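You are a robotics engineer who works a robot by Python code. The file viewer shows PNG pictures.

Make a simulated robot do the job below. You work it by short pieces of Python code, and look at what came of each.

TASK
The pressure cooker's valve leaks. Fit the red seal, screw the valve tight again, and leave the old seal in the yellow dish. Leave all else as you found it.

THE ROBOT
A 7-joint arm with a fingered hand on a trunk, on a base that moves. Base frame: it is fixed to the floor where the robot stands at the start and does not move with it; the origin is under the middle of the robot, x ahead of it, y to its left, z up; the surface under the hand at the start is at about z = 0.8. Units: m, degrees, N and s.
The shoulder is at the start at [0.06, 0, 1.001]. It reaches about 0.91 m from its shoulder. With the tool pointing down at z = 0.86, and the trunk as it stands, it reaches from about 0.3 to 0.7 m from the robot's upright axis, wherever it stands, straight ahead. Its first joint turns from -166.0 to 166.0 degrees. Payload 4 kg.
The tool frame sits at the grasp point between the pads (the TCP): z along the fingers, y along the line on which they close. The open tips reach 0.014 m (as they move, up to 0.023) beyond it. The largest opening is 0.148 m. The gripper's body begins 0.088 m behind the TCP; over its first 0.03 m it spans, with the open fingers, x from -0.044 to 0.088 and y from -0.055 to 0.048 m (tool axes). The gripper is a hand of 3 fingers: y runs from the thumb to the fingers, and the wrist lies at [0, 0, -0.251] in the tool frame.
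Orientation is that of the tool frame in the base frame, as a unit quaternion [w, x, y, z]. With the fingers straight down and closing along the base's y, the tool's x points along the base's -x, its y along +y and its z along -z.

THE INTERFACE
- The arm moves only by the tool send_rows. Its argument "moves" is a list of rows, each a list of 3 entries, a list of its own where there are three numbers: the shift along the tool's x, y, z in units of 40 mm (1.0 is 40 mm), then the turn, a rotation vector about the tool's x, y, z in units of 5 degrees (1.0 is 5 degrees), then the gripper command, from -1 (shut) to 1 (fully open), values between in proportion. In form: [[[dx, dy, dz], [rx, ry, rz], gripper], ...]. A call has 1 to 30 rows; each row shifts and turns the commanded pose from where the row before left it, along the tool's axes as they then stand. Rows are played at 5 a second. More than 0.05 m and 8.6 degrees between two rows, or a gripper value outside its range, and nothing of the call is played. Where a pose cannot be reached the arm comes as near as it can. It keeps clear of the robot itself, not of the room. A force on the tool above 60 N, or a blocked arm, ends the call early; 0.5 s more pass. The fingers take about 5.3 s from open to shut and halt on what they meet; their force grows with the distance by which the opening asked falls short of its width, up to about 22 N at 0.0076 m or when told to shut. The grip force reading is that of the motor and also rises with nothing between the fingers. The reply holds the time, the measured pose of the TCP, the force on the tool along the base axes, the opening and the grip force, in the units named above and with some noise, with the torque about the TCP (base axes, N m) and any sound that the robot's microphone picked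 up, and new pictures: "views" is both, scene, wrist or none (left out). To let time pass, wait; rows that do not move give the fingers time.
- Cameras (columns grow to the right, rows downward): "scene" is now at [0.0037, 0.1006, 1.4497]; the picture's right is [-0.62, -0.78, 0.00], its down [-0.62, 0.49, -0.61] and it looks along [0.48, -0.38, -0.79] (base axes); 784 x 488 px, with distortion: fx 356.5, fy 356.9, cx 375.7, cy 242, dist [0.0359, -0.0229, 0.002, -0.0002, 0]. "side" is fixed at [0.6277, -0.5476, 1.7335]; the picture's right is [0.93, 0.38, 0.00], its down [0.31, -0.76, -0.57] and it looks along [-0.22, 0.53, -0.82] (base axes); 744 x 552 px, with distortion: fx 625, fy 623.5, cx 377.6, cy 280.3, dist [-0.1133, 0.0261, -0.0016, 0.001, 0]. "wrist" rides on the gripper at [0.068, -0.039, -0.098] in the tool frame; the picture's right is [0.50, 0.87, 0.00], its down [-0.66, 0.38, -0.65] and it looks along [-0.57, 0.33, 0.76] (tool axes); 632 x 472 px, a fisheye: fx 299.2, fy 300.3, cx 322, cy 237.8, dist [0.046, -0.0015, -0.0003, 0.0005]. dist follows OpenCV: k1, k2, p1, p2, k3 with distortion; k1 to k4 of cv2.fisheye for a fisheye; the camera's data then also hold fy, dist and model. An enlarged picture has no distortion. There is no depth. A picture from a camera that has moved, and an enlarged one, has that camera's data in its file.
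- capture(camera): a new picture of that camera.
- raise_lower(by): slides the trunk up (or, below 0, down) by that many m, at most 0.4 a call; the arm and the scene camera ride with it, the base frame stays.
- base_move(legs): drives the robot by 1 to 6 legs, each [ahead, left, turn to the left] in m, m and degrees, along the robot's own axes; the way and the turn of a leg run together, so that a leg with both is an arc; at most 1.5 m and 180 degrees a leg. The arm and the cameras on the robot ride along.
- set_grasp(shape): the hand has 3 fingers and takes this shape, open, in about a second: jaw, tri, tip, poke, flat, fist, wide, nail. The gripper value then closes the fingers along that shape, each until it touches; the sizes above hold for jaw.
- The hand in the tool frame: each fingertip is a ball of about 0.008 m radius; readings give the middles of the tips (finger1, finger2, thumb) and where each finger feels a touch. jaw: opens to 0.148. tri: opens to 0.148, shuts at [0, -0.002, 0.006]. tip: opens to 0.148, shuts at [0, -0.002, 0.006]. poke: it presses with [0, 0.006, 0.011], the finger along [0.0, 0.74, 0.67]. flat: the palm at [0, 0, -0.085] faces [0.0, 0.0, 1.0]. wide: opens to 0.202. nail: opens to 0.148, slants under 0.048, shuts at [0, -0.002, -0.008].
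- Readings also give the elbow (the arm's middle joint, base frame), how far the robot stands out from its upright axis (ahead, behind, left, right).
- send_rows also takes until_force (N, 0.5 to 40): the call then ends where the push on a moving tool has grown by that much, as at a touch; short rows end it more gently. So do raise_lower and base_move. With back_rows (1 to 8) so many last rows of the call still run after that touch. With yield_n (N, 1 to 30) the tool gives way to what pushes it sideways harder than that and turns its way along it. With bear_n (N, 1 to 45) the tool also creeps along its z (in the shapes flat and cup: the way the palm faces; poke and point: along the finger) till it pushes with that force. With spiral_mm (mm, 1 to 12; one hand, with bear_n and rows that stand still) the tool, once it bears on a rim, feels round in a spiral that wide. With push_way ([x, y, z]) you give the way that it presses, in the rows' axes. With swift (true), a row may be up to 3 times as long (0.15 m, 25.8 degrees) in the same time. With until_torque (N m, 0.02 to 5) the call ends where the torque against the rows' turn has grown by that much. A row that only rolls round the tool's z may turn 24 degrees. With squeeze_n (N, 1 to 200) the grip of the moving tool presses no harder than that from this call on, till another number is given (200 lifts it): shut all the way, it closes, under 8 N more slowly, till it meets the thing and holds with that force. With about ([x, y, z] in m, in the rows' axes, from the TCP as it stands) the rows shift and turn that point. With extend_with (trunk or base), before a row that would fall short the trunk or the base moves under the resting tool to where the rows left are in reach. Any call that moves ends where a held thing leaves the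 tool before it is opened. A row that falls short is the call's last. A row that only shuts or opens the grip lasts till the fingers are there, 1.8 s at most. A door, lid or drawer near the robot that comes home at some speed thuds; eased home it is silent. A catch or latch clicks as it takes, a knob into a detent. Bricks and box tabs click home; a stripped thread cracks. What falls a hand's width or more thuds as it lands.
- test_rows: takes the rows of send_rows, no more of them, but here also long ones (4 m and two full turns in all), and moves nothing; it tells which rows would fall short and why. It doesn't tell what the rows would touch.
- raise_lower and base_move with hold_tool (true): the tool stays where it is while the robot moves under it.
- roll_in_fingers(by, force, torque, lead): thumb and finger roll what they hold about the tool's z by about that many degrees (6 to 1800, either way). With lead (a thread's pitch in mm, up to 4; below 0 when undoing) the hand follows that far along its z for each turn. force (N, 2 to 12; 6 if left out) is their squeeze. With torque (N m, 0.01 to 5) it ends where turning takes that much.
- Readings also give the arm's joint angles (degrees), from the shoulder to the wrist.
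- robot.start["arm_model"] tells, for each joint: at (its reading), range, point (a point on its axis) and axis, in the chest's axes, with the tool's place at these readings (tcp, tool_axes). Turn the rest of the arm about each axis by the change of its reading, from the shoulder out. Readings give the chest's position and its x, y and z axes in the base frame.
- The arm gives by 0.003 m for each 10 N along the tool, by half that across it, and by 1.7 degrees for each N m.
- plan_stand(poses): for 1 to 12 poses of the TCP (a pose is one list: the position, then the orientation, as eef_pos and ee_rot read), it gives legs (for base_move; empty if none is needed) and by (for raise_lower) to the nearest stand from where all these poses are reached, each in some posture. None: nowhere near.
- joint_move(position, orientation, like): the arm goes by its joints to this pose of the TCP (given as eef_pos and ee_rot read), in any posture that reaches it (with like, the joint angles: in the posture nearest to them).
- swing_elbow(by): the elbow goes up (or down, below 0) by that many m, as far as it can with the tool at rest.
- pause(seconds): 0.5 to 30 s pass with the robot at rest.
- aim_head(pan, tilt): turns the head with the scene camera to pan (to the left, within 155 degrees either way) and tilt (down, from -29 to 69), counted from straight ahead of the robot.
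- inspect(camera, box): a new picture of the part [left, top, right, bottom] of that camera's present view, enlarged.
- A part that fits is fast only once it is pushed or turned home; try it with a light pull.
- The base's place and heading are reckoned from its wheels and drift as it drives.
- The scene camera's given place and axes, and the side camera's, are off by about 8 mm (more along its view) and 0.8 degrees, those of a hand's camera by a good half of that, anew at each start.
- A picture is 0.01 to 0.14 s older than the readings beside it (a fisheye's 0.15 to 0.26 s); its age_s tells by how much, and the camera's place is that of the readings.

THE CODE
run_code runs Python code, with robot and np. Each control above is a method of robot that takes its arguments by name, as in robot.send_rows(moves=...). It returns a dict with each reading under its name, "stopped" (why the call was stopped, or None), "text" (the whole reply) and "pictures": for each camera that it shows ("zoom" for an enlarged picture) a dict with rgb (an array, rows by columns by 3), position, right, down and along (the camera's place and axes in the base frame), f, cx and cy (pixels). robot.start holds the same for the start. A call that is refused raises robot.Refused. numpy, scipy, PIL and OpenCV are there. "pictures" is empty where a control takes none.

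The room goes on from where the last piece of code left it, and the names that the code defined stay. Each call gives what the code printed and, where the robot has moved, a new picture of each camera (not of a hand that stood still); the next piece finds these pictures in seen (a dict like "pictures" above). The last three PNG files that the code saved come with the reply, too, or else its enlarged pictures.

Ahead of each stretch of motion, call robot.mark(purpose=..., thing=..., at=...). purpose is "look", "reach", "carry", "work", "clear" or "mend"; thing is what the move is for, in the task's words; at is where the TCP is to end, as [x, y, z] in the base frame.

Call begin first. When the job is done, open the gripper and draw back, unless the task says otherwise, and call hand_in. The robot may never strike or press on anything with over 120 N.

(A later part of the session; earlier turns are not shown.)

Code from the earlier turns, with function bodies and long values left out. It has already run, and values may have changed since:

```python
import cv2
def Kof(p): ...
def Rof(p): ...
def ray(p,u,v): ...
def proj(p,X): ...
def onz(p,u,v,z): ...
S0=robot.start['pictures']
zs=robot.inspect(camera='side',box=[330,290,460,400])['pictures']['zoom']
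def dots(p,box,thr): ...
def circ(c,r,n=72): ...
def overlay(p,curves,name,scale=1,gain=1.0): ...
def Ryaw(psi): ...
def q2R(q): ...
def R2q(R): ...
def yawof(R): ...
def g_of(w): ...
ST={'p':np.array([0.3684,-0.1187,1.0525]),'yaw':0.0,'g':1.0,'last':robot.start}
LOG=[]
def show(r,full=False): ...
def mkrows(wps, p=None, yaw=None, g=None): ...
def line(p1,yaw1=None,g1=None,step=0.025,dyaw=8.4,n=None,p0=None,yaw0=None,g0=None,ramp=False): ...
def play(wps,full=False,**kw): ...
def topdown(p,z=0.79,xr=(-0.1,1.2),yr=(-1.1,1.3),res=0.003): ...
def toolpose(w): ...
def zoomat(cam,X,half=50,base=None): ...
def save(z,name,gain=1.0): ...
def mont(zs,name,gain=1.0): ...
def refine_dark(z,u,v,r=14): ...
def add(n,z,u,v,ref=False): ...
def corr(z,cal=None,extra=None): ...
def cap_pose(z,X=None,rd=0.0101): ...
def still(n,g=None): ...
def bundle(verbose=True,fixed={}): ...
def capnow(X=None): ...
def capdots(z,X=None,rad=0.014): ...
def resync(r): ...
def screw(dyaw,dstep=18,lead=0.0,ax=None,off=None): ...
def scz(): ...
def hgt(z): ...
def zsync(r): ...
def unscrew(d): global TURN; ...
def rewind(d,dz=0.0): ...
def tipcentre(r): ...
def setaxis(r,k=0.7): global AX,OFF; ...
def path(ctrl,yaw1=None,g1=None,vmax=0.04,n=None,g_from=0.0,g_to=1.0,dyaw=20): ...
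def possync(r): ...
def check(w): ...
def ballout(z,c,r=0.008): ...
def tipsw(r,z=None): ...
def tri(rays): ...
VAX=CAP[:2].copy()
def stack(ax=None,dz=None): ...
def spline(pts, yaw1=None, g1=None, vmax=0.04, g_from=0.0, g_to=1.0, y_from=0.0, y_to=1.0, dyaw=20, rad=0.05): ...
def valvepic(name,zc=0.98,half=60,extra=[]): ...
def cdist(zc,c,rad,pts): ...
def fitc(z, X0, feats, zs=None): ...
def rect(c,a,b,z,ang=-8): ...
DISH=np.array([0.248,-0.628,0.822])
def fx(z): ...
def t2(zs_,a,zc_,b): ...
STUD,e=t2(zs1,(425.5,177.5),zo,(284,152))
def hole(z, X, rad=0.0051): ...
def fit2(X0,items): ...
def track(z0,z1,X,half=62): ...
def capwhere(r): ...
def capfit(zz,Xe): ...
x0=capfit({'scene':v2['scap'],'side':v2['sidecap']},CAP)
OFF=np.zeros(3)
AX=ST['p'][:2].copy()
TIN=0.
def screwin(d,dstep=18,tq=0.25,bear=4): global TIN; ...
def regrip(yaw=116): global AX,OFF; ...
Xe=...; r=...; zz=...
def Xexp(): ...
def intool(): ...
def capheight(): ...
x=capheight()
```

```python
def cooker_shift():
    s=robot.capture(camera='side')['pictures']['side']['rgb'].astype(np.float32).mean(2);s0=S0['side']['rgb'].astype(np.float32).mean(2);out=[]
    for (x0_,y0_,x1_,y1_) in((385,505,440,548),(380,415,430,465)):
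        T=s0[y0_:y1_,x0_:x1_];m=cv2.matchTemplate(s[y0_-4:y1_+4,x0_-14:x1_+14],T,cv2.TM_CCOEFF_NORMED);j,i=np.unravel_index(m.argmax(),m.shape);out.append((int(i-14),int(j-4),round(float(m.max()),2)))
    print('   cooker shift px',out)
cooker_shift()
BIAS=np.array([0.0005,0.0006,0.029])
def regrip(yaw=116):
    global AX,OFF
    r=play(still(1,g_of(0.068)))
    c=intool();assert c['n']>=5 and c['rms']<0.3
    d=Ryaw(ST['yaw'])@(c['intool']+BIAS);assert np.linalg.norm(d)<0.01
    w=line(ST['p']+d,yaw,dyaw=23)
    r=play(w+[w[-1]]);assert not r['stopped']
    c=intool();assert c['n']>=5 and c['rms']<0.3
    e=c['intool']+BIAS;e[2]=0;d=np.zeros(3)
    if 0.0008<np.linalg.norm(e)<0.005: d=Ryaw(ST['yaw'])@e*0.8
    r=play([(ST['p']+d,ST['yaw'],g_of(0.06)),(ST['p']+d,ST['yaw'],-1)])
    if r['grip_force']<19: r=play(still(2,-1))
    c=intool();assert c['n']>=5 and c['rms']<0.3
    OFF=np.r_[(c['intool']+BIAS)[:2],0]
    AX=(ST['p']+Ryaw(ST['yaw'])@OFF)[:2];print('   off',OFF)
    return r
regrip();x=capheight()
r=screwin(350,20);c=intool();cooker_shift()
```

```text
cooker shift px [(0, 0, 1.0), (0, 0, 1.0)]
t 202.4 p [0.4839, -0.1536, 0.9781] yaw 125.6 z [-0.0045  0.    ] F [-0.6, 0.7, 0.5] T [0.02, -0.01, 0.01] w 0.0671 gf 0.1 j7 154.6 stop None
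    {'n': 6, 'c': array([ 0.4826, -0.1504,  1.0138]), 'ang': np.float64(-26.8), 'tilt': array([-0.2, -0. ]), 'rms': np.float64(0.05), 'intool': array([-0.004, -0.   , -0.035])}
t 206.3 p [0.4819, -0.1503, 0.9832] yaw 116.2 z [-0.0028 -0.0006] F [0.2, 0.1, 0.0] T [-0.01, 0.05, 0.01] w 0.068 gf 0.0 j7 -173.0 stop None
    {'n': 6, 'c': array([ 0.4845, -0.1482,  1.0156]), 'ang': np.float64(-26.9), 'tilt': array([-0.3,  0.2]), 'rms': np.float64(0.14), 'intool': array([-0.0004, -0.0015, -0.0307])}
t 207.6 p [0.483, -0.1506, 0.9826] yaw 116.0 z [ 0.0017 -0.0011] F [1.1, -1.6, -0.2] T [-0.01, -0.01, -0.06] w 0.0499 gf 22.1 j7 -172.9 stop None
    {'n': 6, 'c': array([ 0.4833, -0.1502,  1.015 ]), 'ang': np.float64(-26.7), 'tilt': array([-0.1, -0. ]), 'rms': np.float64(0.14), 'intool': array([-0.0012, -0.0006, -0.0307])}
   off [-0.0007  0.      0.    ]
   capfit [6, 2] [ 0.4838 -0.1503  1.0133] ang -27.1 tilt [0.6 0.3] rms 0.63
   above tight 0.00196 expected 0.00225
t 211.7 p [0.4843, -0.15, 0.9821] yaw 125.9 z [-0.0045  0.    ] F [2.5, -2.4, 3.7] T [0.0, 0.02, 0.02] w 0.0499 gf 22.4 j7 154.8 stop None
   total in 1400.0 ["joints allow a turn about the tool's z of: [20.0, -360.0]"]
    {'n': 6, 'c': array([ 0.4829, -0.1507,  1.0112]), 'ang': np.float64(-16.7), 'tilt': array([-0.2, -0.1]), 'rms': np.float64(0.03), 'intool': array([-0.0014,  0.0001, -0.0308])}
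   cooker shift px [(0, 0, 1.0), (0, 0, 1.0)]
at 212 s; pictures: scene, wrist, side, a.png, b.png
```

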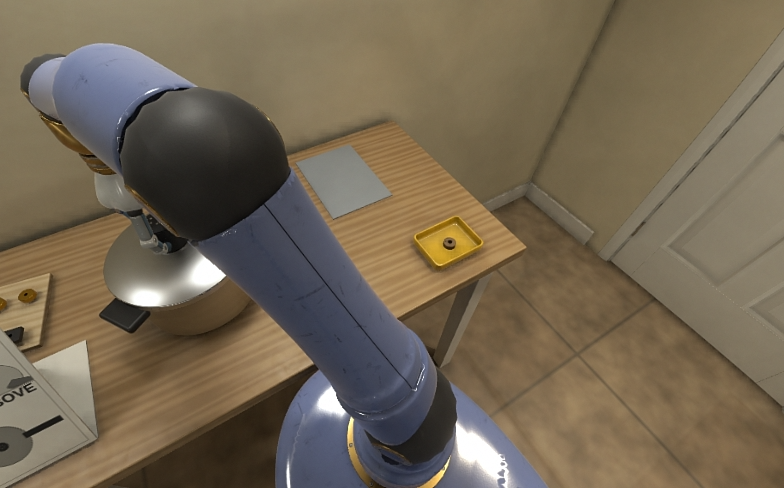

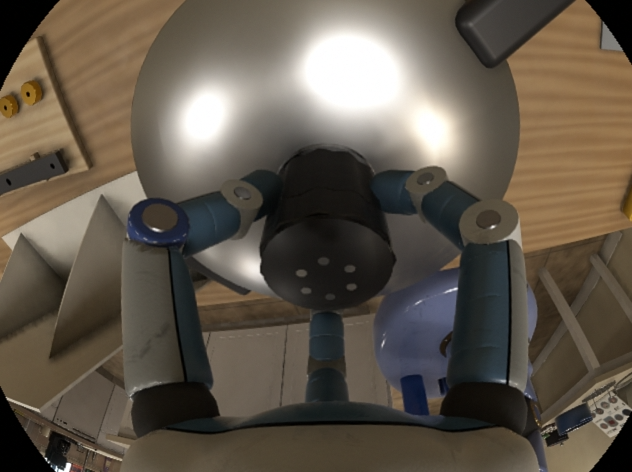

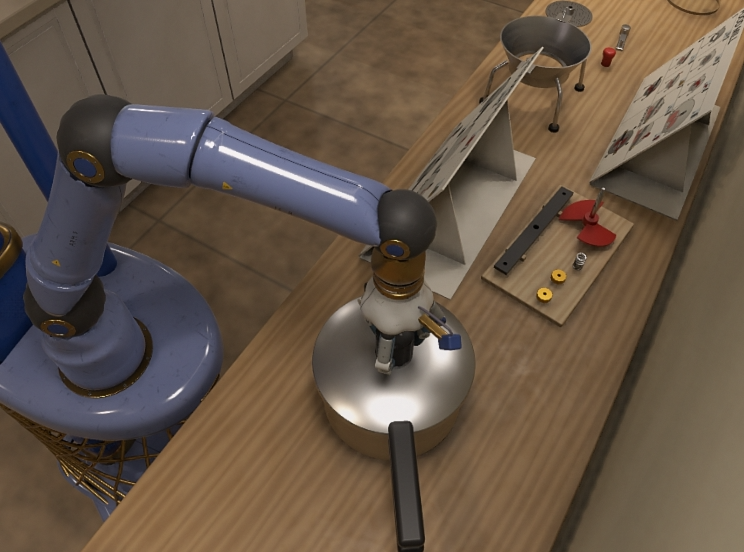

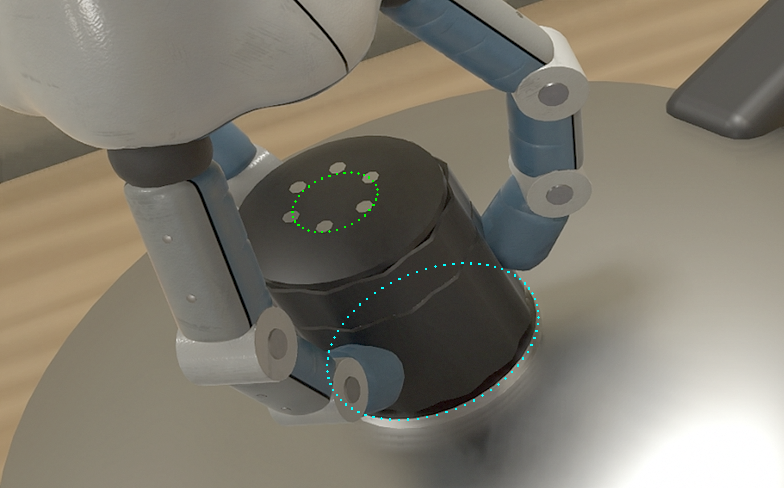

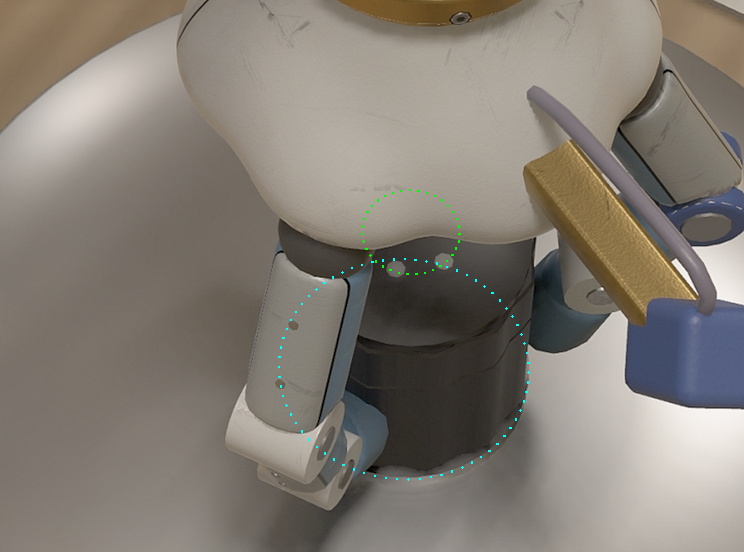

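```python
regrip(100);x=capheight()
r=screwin(260,9,tq=0.17);print(r['text']);print(ST['yaw'])
c=intool();cooker_shift()
try: x=capheight()
except Exception as e: print(e)
```

```text
t 213.9 p [0.4844, -0.1499, 0.9823] yaw 125.9 z [-0.0045  0.    ] F [-1.2, -0.5, 0.2] T [0.02, -0.02, 0.01] w 0.0676 gf 0.0 j7 154.8 stop None
    {'n': 6, 'c': array([ 0.483 , -0.1508,  1.0113]), 'ang': np.float64(-16.9), 'tilt': array([-0.1, -0.1]), 'rms': np.float64(0.06), 'intool': array([-0.0013,  0.0003, -0.0308])}
t 217.4 p [0.4816, -0.1497, 0.9812] yaw 100.1 z [-0.0028 -0.0002] F [-0.4, 0.5, 0.0] T [0.05, -0.01, 0.0] w 0.0682 gf 0.1 j7 -159.7 stop None
    {'n': 6, 'c': array([ 0.4841, -0.1494,  1.0132]), 'ang': np.float64(-15.7), 'tilt': array([-0.1, -0.2]), 'rms': np.float64(0.07), 'intool': array([ 0.0006, -0.0022, -0.0317])}
t 219.7 p [0.4822, -0.1493, 0.981] yaw 99.8 z [-0.0041 -0.0018] F [0.4, 1.6, -0.2] T [-0.01, -0.04, 0.0] w 0.0455 gf 22.0 j7 -159.5 stop None
    {'n': 6, 'c': array([ 0.4842, -0.15  ,  1.0121]), 'ang': np.float64(-17.0), 'tilt': array([-0.1, -0.1]), 'rms': np.float64(0.1), 'intool': array([ 0.0002, -0.0007, -0.0315])}
   off [ 0.0007 -0.0001  0.    ]
   capfit [6, 2] [ 0.4838 -0.1506  1.0122] ang -16.9 tilt [ 0.5 -0. ] rms 0.25
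   above tight 0.00086 expected 0.00104
t 221.3 p [0.4819, -0.1486, 0.9816] yaw 65.1 z [0.0017 0.0011] F [1.1, -0.2, 1.0] T [-0.01, 0.07, -0.04] w 0.0455 gf 21.9 j7 -127.3 stop stopped in row 6: the torque grew by the amount asked; the commanded pose is now the measured one
   total in 1434.9082132095716 ["joints allow a turn about the tool's z of: [320.0, -80.0]"]
time_s: 221.3
eef_pos: [0.4819, -0.1486, 0.9816]
ee_rot: [0.001, -0.538, 0.843, 0.0]
contact_force: [1.1, -0.2, 1.0]
ft_torque: [-0.01, 0.07, -0.04]
gripper_width: 0.0455
grip_force: 21.9
shape: jaw
fingertips: [[0.025, 0.0149, 0.005], [-0.025, 0.0145, 0.0048], [-0.001, -0.0296, 0.005]]
touch: [[0.0208, 0.0123, 0.005], [-0.0211, 0.0131, 0.0051], [0.0014, -0.0246, 0.0051]]
joint angles: [9.0, 25.6, 35.1, 85.9, -15.2, 73.1, -127.3]
elbow: [0.1905, -0.2883, 1.2948]
joints allow a turn about the tool's z of: [320.0, -80.0]
trunk travel left (down, up): [-0.435, 0.155]
robot x, y, heading: [-0.0442, -0.2821, -0.1]
stands out: [0.59, 0.333, 0.326, 0.322]
chest position: [-0.0402, -0.2842, 1.0002]
chest axes: [[1.0, -0.0008, -0.0001], [0.0008, 1.0, -0.0002], [0.0001, 0.0002, 1.0]]
head pan, tilt: [-38.4, 52.3]
stopped in row 6: the torque grew by the amount asked; the commanded pose is now the measured one
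65.09178679042833
    {'n': 6, 'c': array([ 0.4848, -0.1507,  1.0125]), 'ang': np.float64(9.1), 'tilt': array([ 0. , -0.1]), 'rms': np.float64(0.07), 'intool': array([ 0.001 , -0.001 , -0.0316])}
   cooker shift px [(0, 0, 1.0), (0, 0, 1.0)]
   capfit [6, 3] [ 0.4838 -0.1505  1.0121] ang 8.3 tilt [0.6 0.5] rms 0.63
   above tight 0.00073 expected 0.00092
at 221 s; pictures: scene, wrist, side, a.png, b.png
```

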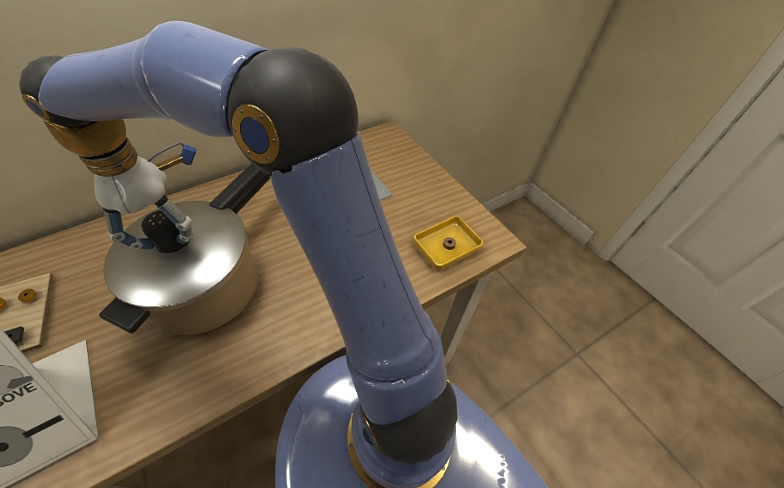

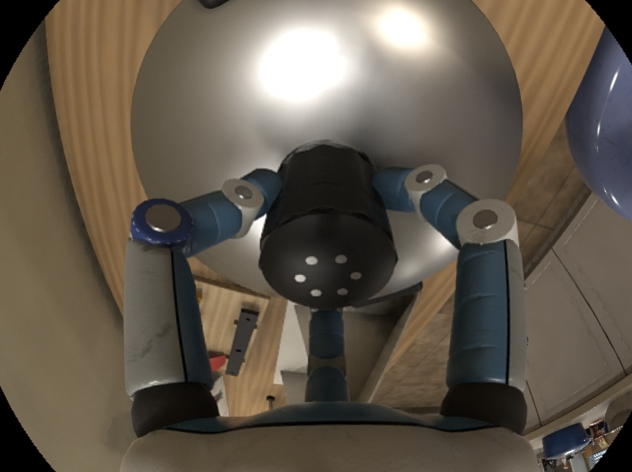

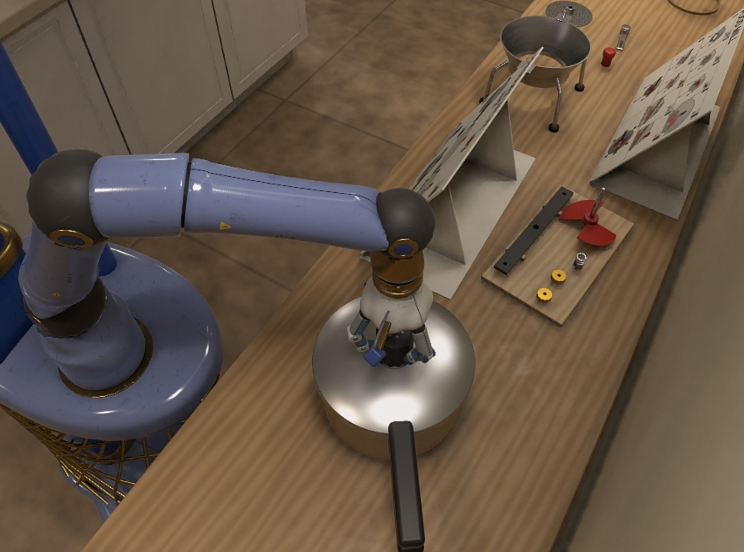

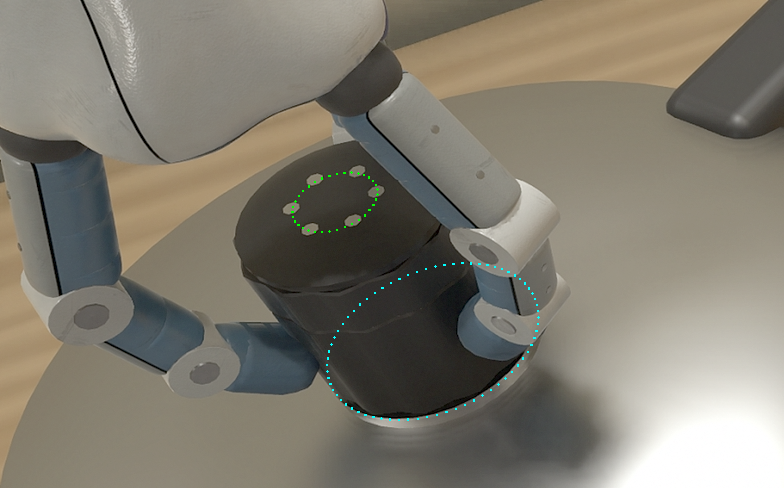

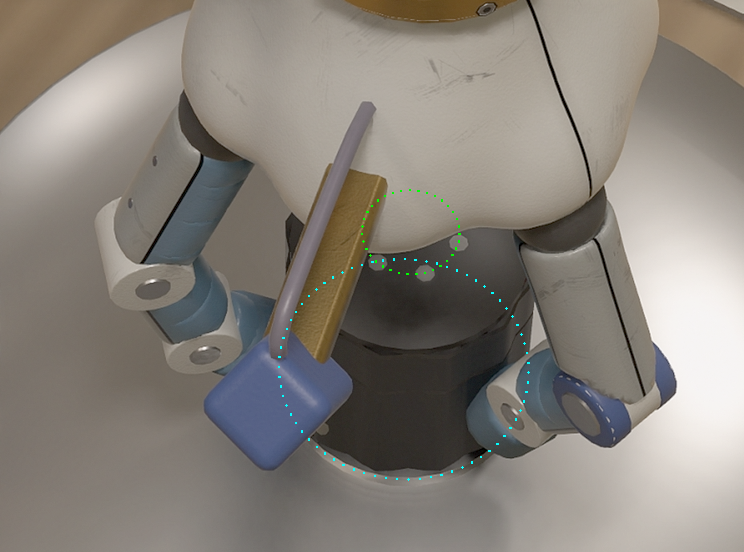

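```python
AX=(ST['p']+Ryaw(ST['yaw'])@OFF)[:2]
r=screwin(12,4,tq=0.32)
c=intool()
if not r['stopped'] and r['ft_torque'][2]<0.15:
    r=screwin(170,6,tq=0.27);c=intool()
print(r['text']);cooker_shift()
try: x=capheight()
except Exception as e: print(e)
```

```text
t 222.6 p [0.4834, -0.1492, 0.9818] yaw 55.5 z [ 0.0037 -0.0071] F [-0.5, 0.8, 0.8] T [-0.1, 0.05, 0.18] w 0.0457 gf 21.7 j7 -118.2 stop stopped in row 3: the torque grew by the amount asked; the commanded pose is now the measured one
   total in 1444.4615746194954 ["joints allow a turn about the tool's z of: [310.0, -90.0]"]
    {'n': 6, 'c': array([ 0.4846, -0.1498,  1.0113]), 'ang': np.float64(3.8), 'tilt': array([0. , 0.3]), 'rms': np.float64(0.28), 'intool': array([ 0.0017, -0.0009, -0.0318])}
time_s: 222.6
eef_pos: [0.4834, -0.1492, 0.9818]
ee_rot: [0.0, -0.466, 0.885, -0.004]
contact_force: [-0.5, 0.8, 0.8]
ft_torque: [-0.1, 0.05, 0.18]
gripper_width: 0.0457
grip_force: 21.7
shape: jaw
fingertips: [[0.0269, 0.014, 0.0051], [-0.0232, 0.0164, 0.0051], [-0.001, -0.0296, 0.005]]
touch: [[0.0233, 0.0107, 0.0055], [-0.0195, 0.0135, 0.0054], [0.0009, -0.0253, 0.0042]]
joint angles: [7.3, 25.6, 33.1, 85.4, -14.7, 73.2, -118.2]
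elbow: [0.1983, -0.2843, 1.2901]
joints allow a turn about the tool's z of: [310.0, -90.0]
trunk travel left (down, up): [-0.435, 0.155]
robot x, y, heading: [-0.0442, -0.282, -0.1]
stands out: [0.587, 0.333, 0.326, 0.322]
chest position: [-0.0403, -0.2843, 1.0002]
chest axes: [[1.0, -0.0007, 0.0], [0.0007, 1.0, -0.0001], [0.0, 0.0001, 1.0]]
head pan, tilt: [-38.4, 52.3]
stopped in row 3: the torque grew by the amount asked; the commanded pose is now the measured one
   cooker shift px [(0, 0, 1.0), (0, 0, 1.0)]
   capfit [4, 3] [ 0.4837 -0.1505  1.012 ] ang 3.0 tilt [2.2 0.6] rms 0.55
   above tight 0.00062 expected 0.00088
at 223 s; pictures: scene, wrist, side, a.png, b.png
```

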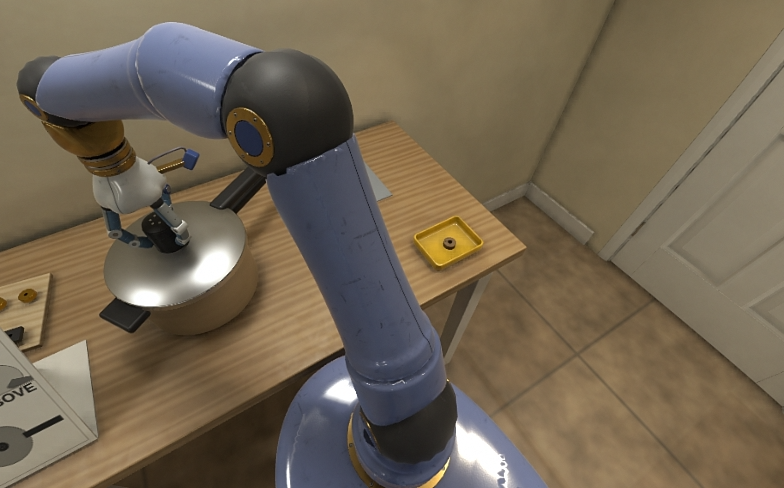

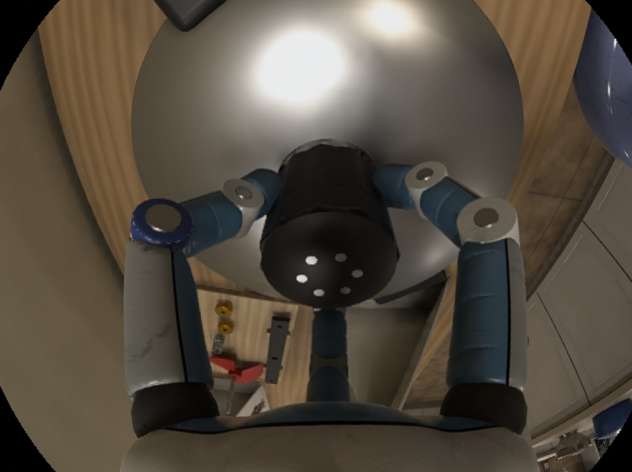

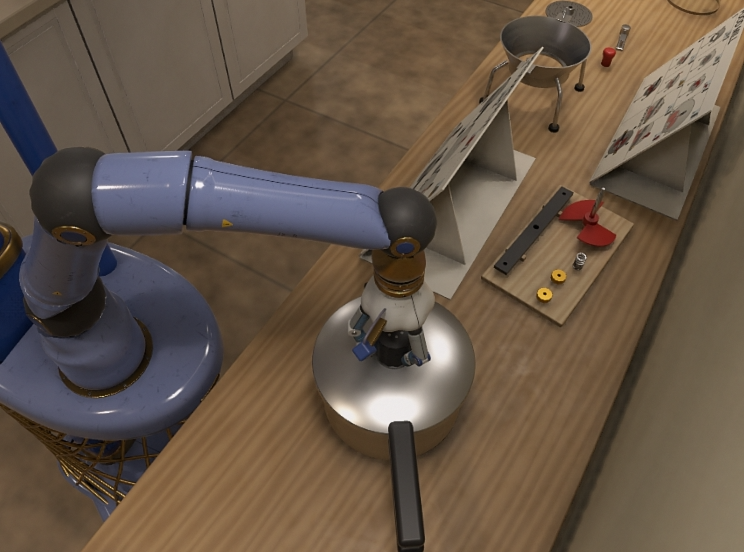

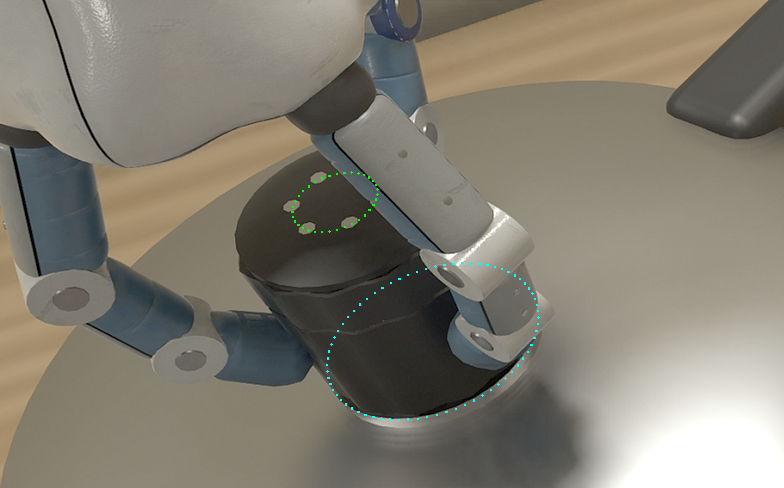

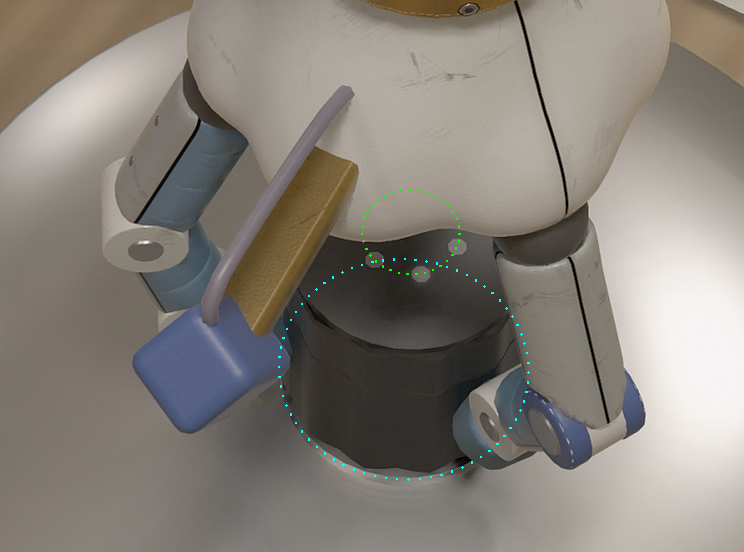

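```python
for k in range(6):
    r=play(line(ST['p'],ST['yaw']-4,dyaw=2),until_torque=0.45)
    c=intool()
    print([l for l in r['text'].split('\n') if not any(l.startswith(s) for s in('time','eef','ee_','contact','ft_','gripper','grip','shape','finger','touch','joint','elbow','trunk','robot','stands','chest','head'))])
    if r['stopped'] or r['ft_torque'][2]>0.42: break
cooker_shift();print(r['text'])
```

```text
t 223.9 p [0.4836, -0.1494, 0.9817] yaw 52.0 z [ 0.0053 -0.0063] F [0.4, -0.1, 3.2] T [-0.01, 0.02, 0.4] w 0.0457 gf 22.1 j7 -114.8 stop None
    {'n': 6, 'c': array([ 0.4841, -0.1505,  1.0128]), 'ang': np.float64(0.1), 'tilt': array([-0.1, -0. ]), 'rms': np.float64(0.08), 'intool': array([ 0.0018, -0.001 , -0.0319])}
[]
t 224.6 p [0.484, -0.1492, 0.9794] yaw 48.8 z [-0.0003 -0.0089] F [3.1, 0.4, 2.2] T [-0.05, 0.03, 0.79] w 0.0458 gf 21.8 j7 -111.7 stop None
    {'n': 6, 'c': array([ 0.4844, -0.1512,  1.012 ]), 'ang': np.float64(-2.2), 'tilt': array([-0.5, -0.4]), 'rms': np.float64(0.65), 'intool': array([ 0.0021, -0.001 , -0.0323])}
[]
   cooker shift px [(0, 0, 1.0), (0, 0, 1.0)]
time_s: 224.6
eef_pos: [0.484, -0.1492, 0.9794]
ee_rot: [-0.002, -0.413, 0.911, -0.004]
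contact_force: [3.1, 0.4, 2.2]
ft_torque: [-0.05, 0.03, 0.79]
gripper_width: 0.0458
grip_force: 21.8
shape: jaw
fingertips: [[0.0282, 0.0132, 0.0048], [-0.0222, 0.0155, 0.0052], [-0.001, -0.0296, 0.005]]
touch: [[0.0237, 0.0108, 0.0048], [-0.0173, 0.0154, 0.0048], [0.0018, -0.0257, 0.0044]]
joint angles: [6.3, 25.5, 31.7, 85.2, -14.1, 73.3, -111.7]
elbow: [0.1927, -0.2814, 1.2898]
joints allow a turn about the tool's z of: [300.0, -90.0]
trunk travel left (down, up): [-0.435, 0.155]
robot x, y, heading: [-0.0441, -0.282, -0.1]
stands out: [0.583, 0.332, 0.326, 0.322]
chest position: [-0.04, -0.2843, 1.0003]
chest axes: [[1.0, -0.0005, -0.0002], [0.0005, 1.0, -0.0001], [0.0002, 0.0001, 1.0]]
head pan, tilt: [-38.4, 52.3]
at 225 s; pictures: scene, wrist, side, 480_zoom.png, 483_zoom.png
```

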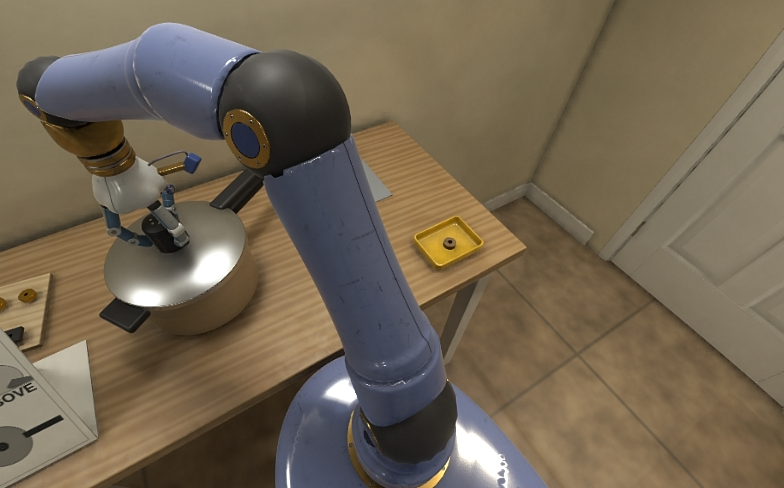

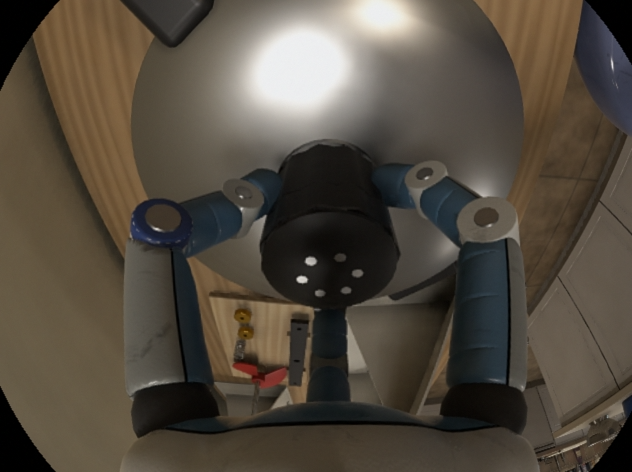

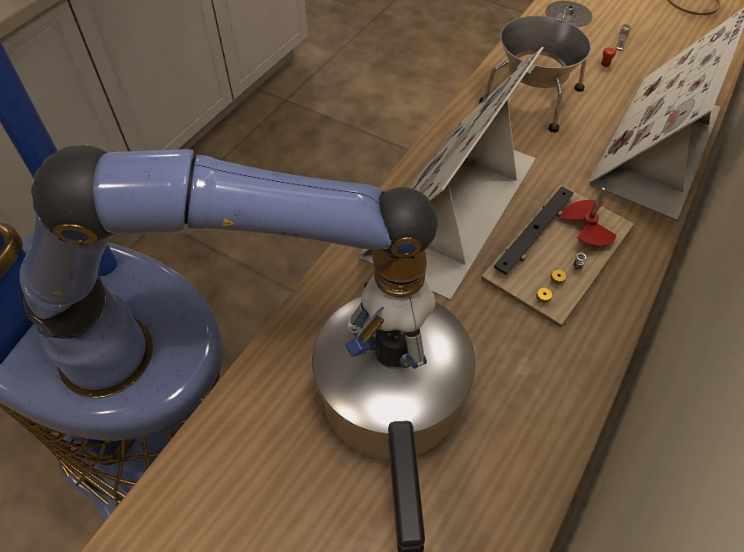

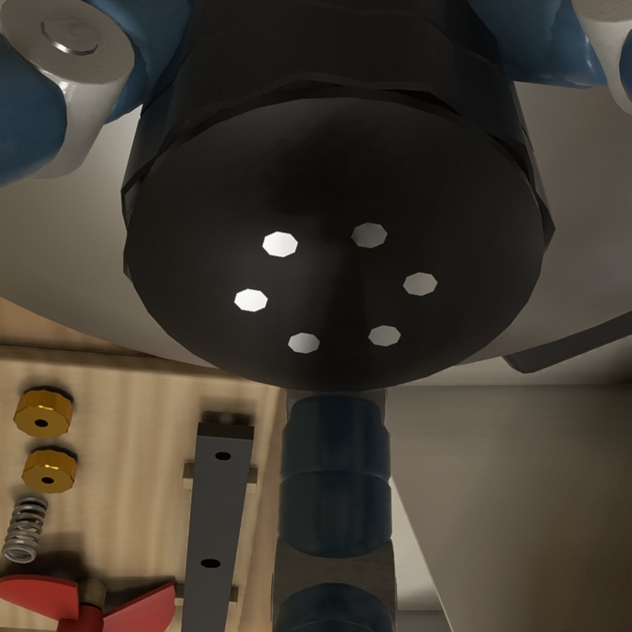

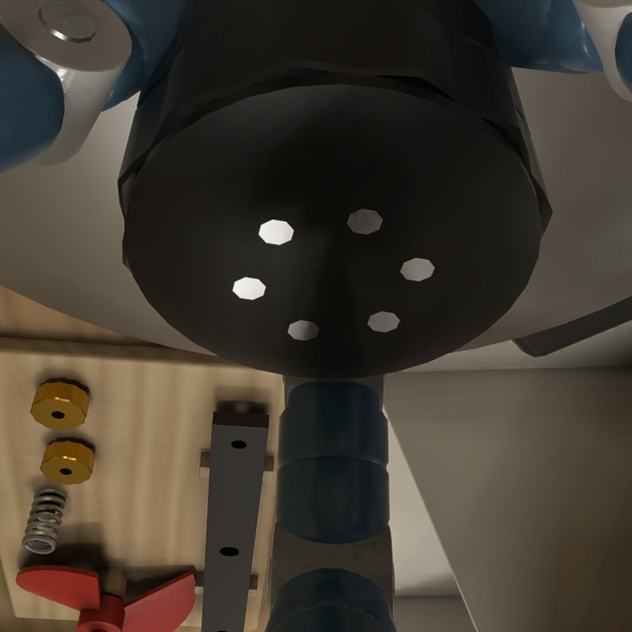

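```python
robot.mark(purpose='work',thing="the valve's cap: check it with a light pull",at=[0.484,-0.149,0.983])
w=line(ST['p']+[0,0,0.0025],ST['yaw']+2.5,n=3)
r=play(w+[w[-1]]*2,until_force=9,full=True)
x=capheight();cooker_shift()
```

```text
time_s: 226.1
eef_pos: [0.4838, -0.1497, 0.9797]
ee_rot: [0.0, -0.43, 0.903, -0.002]
contact_force: [-0.9, -2.4, 0.5]
mean force: [0.38, -1.88, -0.01]
ft_torque: [0.01, 0.05, 0.65]
gripper_width: 0.0457
grip_force: 22.3
shape: jaw
fingertips: [[0.027, 0.014, 0.0049], [-0.0236, 0.0146, 0.0051], [0.0005, -0.0284, 0.0056]]
touch: [[0.0233, 0.0116, 0.004], [-0.0196, 0.0128, 0.0048], [0.0008, -0.0252, 0.0051]]
joint angles: [6.8, 25.5, 32.2, 85.2, -14.1, 73.3, -114.0]
elbow: [0.1943, -0.2883, 1.2902]
joints allow a turn about the tool's z of: [340.0, -90.0]
trunk travel left (down, up): [-0.435, 0.155]
robot x, y, heading: [-0.0442, -0.282, -0.1]
stands out: [0.585, 0.332, 0.326, 0.322]
chest position: [-0.04, -0.2845, 1.0002]
chest axes: [[1.0, -0.0005, -0.0002], [0.0005, 1.0, 0.0001], [0.0002, -0.0001, 1.0]]
head pan, tilt: [-38.4, 52.3]
   capfit [3, 3] [ 0.4837 -0.1503  1.0118] ang -0.4 tilt [3.  1.7] rms 0.34
   above tight 0.00039 expected 0.00088
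   cooker shift px [(0, 0, 1.0), (0, 0, 1.0)]
at 226 s; pictures: scene, wrist, side, a.png, b.png
```

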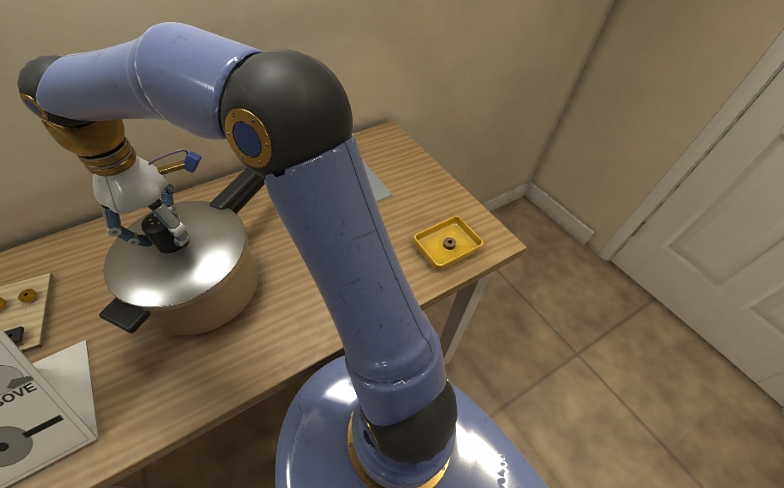

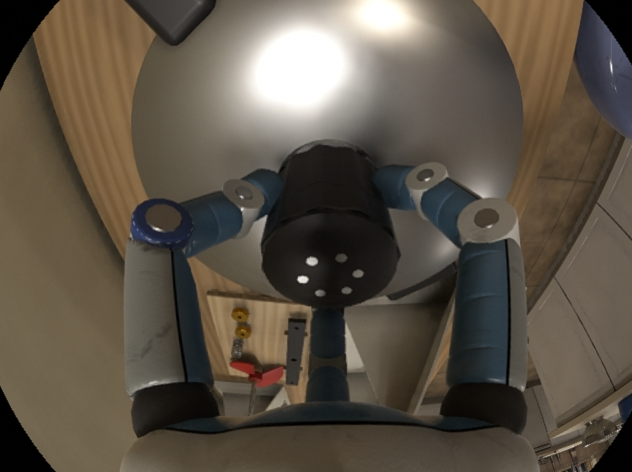

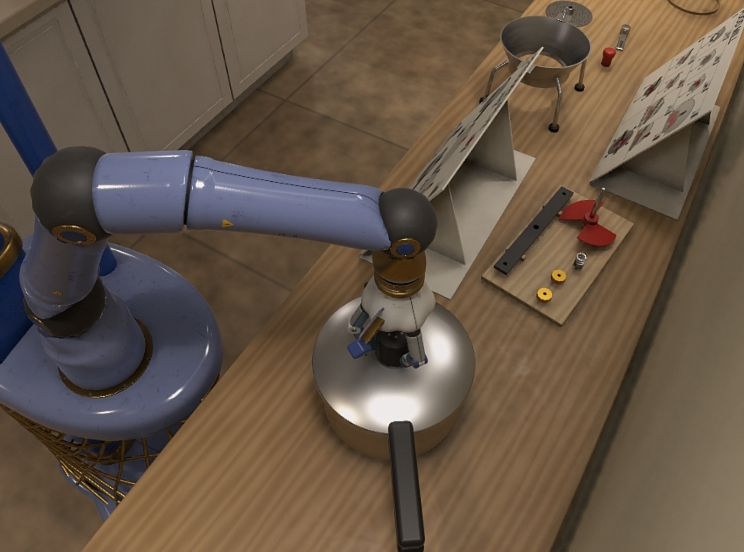

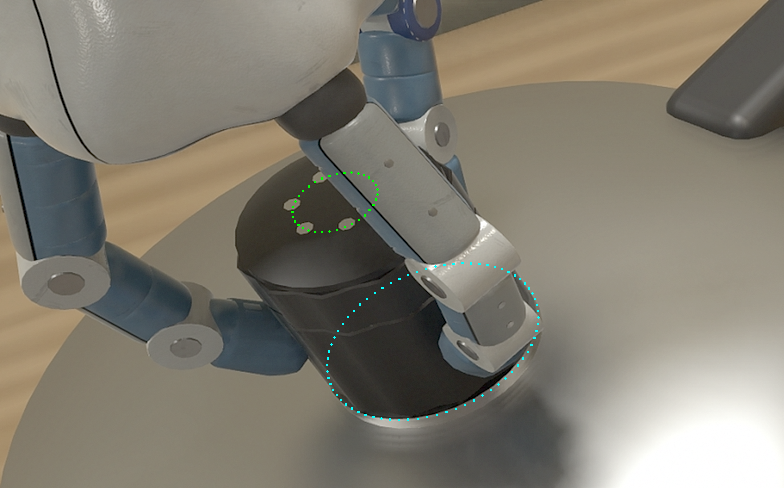

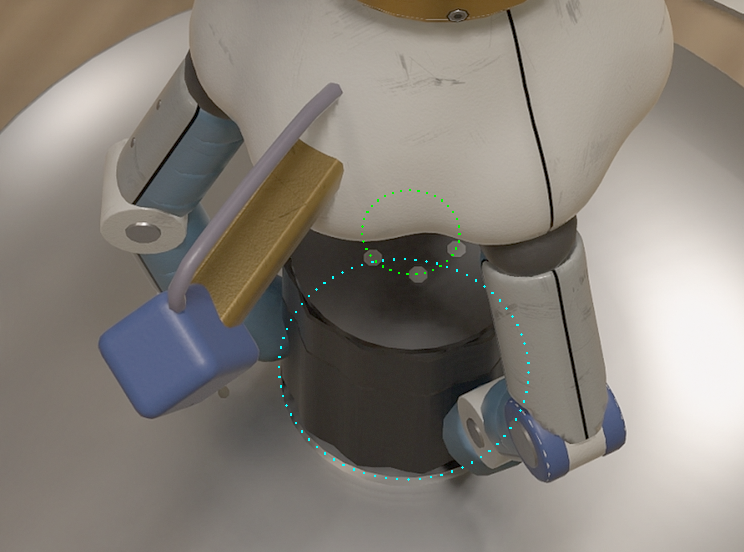

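```python
w=line(ST['p']+[0,0,0.002],ST['yaw']+1.0,n=2)
r=play(w+[w[-1]]*3,until_force=8);print(r.get('mean force'))
x=capheight();cooker_shift()
if x[2]-x0[2]<0.001:
    robot.mark(purpose='clear',thing="the valve's cap",at=[0.39,-0.19,1.08])
    r=play(still(1,g_of(0.078)))
    possync(r)
    w=spline([[*ST['p'][:2],1.07],[0.39,-0.19,1.08]],g1=1.0,rad=[0.04],vmax=0.025)
    check(w);r=play(w+[w[-1]]*2,full=True)
    x=capheight();cooker_shift()
    zf=robot.inspect(camera='side',box=[330,290,460,400])['pictures']['zoom'];mont([zs,zf],'a.png',1.5)
    save(zoomat('scene',DISH-[0,0,.015],48),'c.png')
```

```text
t 227.6 p [0.4841, -0.1497, 0.9815] yaw 51.7 z [ 0.0035 -0.0072] F [1.1, -3.0, -4.1] T [0.07, 0.06, 0.59] w 0.0457 gf 22.2 j7 -114.6 stop None
[0.89, -2.77, -4.15]
   capfit [3, 3] [ 0.4836 -0.1502  1.0116] ang -0.3 tilt [3.1 1.9] rms 0.34
   above tight 0.00027 expected 0.00088
   cooker shift px [(0, 0, 1.0), (0, 0, 1.0)]
t 229.8 p [0.4848, -0.1486, 0.9794] yaw 52.7 z [ 0.0009 -0.0063] F [0.2, 0.4, 0.3] T [0.0, 0.0, 0.0] w 0.0773 gf 0.0 j7 -115.7 stop None
every row is in reach
n 10 [(0.002, 0.987), (0.002, 1.004), (0.002, 1.027), (0.002, 1.049), (0.015, 1.067), (0.036, 1.074), (0.059, 1.076), (0.081, 1.078), (0.096, 1.079), (0.102, 1.08)]
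time_s: 232.5
eef_pos: [0.3883, -0.1883, 1.0824]
ee_rot: [0.0, -0.43, 0.903, -0.003]
contact_force: [0.0, 0.8, -0.1]
mean force: [-0.36, -0.28, 0.23]
ft_torque: [-0.01, 0.02, 0.03]
gripper_width: 0.1479
grip_force: 0.0
shape: jaw
fingertips: [[0.0705, 0.0408, 0.0057], [-0.071, 0.041, 0.0062], [0.0005, -0.0818, 0.0064]]
joint angles: [15.9, 3.4, 32.2, 93.5, -2.1, 83.5, -124.4]
elbow: [0.0766, -0.2781, 1.3321]
joints allow a turn about the tool's z of: [290.0, -50.0]
trunk travel left (down, up): [-0.435, 0.155]
robot x, y, heading: [-0.0441, -0.282, -0.1]
stands out: [0.504, 0.332, 0.326, 0.322]
chest position: [-0.0402, -0.2843, 1.0003]
chest axes: [[1.0, -0.0006, -0.0001], [0.0006, 1.0, -0.0001], [0.0001, 0.0001, 1.0]]
head pan, tilt: [-38.4, 52.3]
   capfit [6, 6] [ 0.4838 -0.1506  1.012 ] ang -0.0 tilt [-0.  0.] rms 0.59
   above tight 0.00064 expected 0.00088
   cooker shift px [(0, 0, 1.0), (0, 0, 1.0)]
at 232 s; pictures: scene, wrist, side, b.png, a.png, c.png
```

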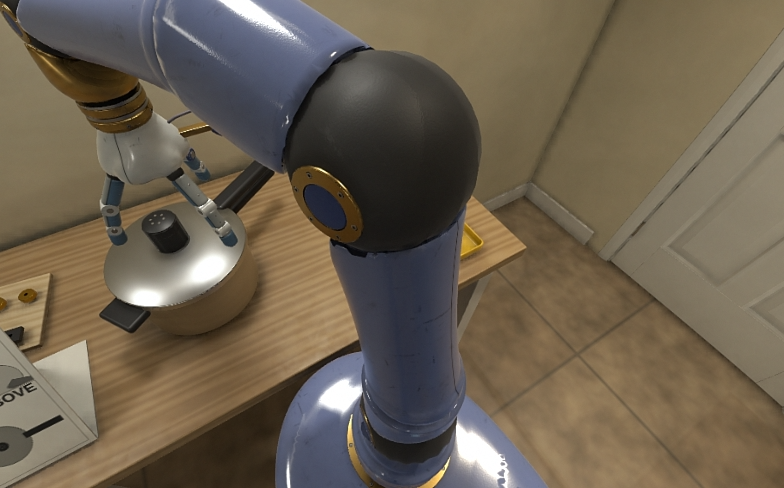

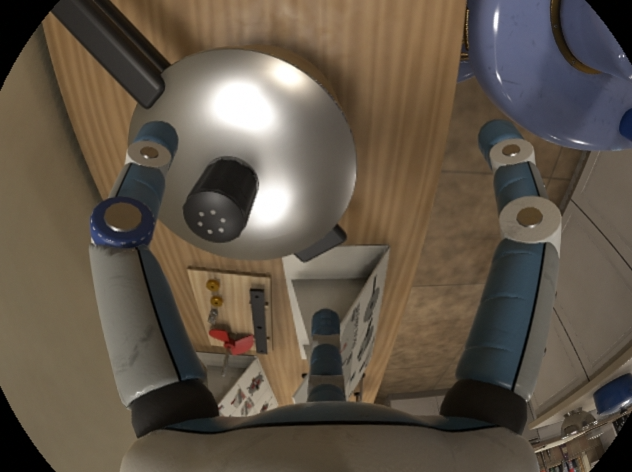

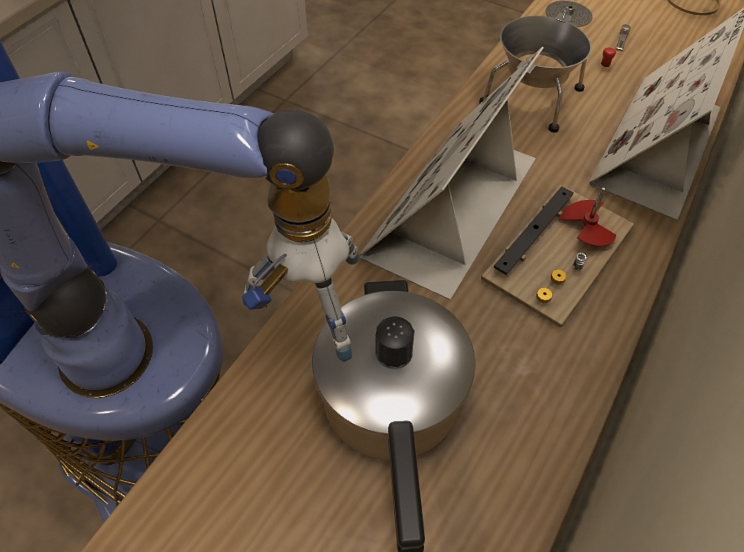

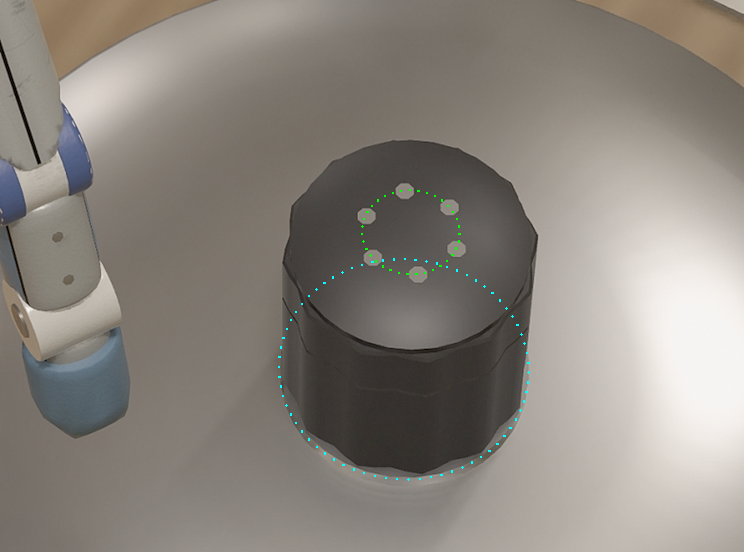

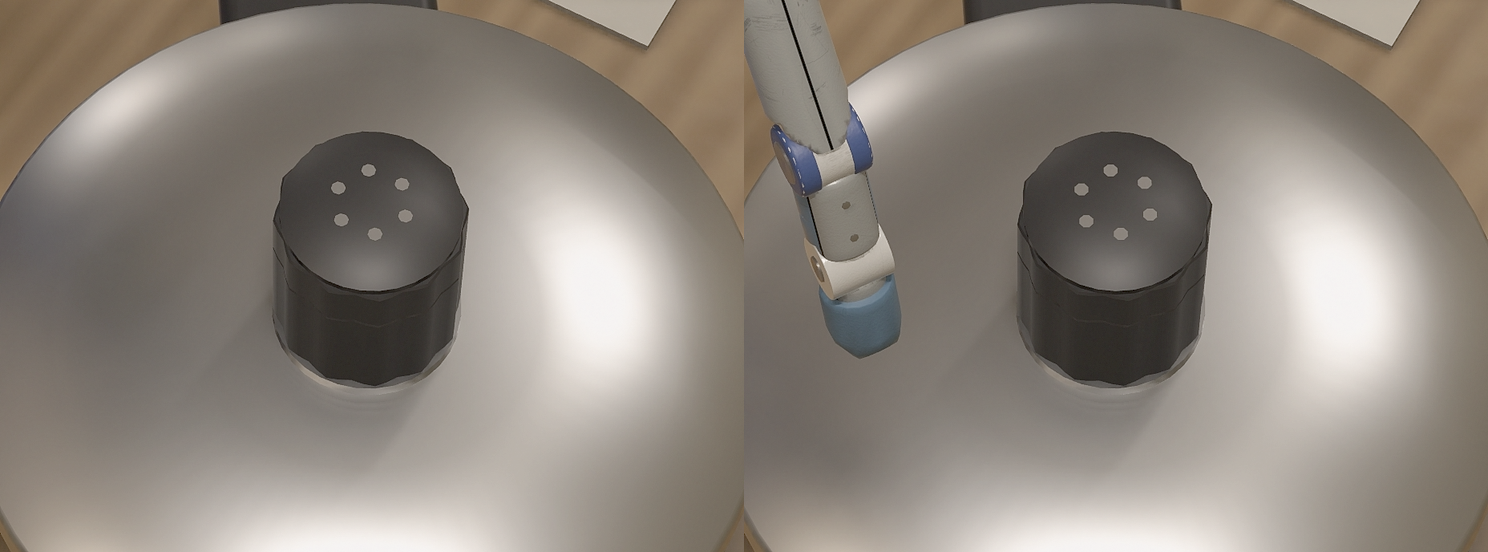

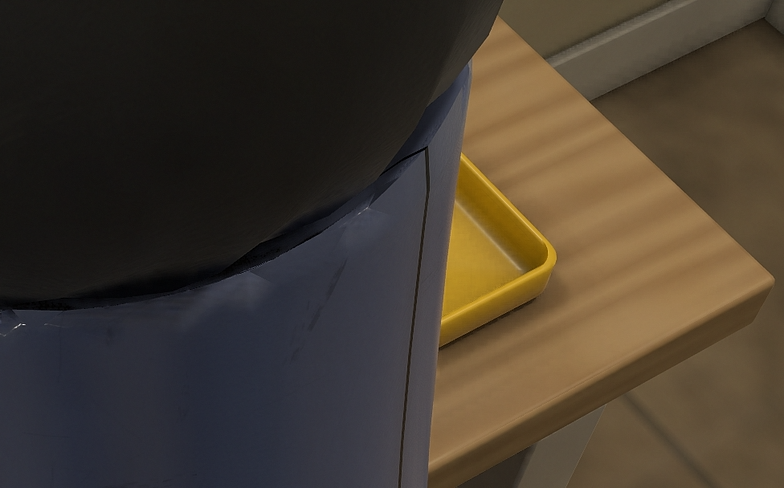

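```python
keys=set()
for l in LOG: keys|=set(l.keys())
print(keys)
print([(l['time_s'],s) for l in LOG for s in l['text'].split('\n') if any(k in s.lower() for k in('sound','heard','thud','crack','click','bump'))])
print(max(np.linalg.norm(l['contact_force']) for l in LOG))
```

```text
{'stopped in row 10', 'stopped in row 6', 'stopped in row 22', 'fingertips', 'gripper_width', 'stopped in row 3', 'stands out', 'text', 'mean force', 'stopped', 'stopped in row 7', 'ee_rot', 'chest position', 'robot x, y, heading', 'shape', 'stopped in row 26', 'contact_force', 'elbow', 'chest axes', 'stopped in row 12', 'eef_pos', 'stopped in row 9', 'head pan, tilt', 'grip_force', 'joint angles', 'trunk travel left (down, up)', 'touch', "joints allow a turn about the tool's z of", 'time_s', 'ft_torque'}
[]
7.936623967405788
at 232 s; pictures: none, as the robot has not moved
```

Request:
hand_in()

```text
Handed in.
```

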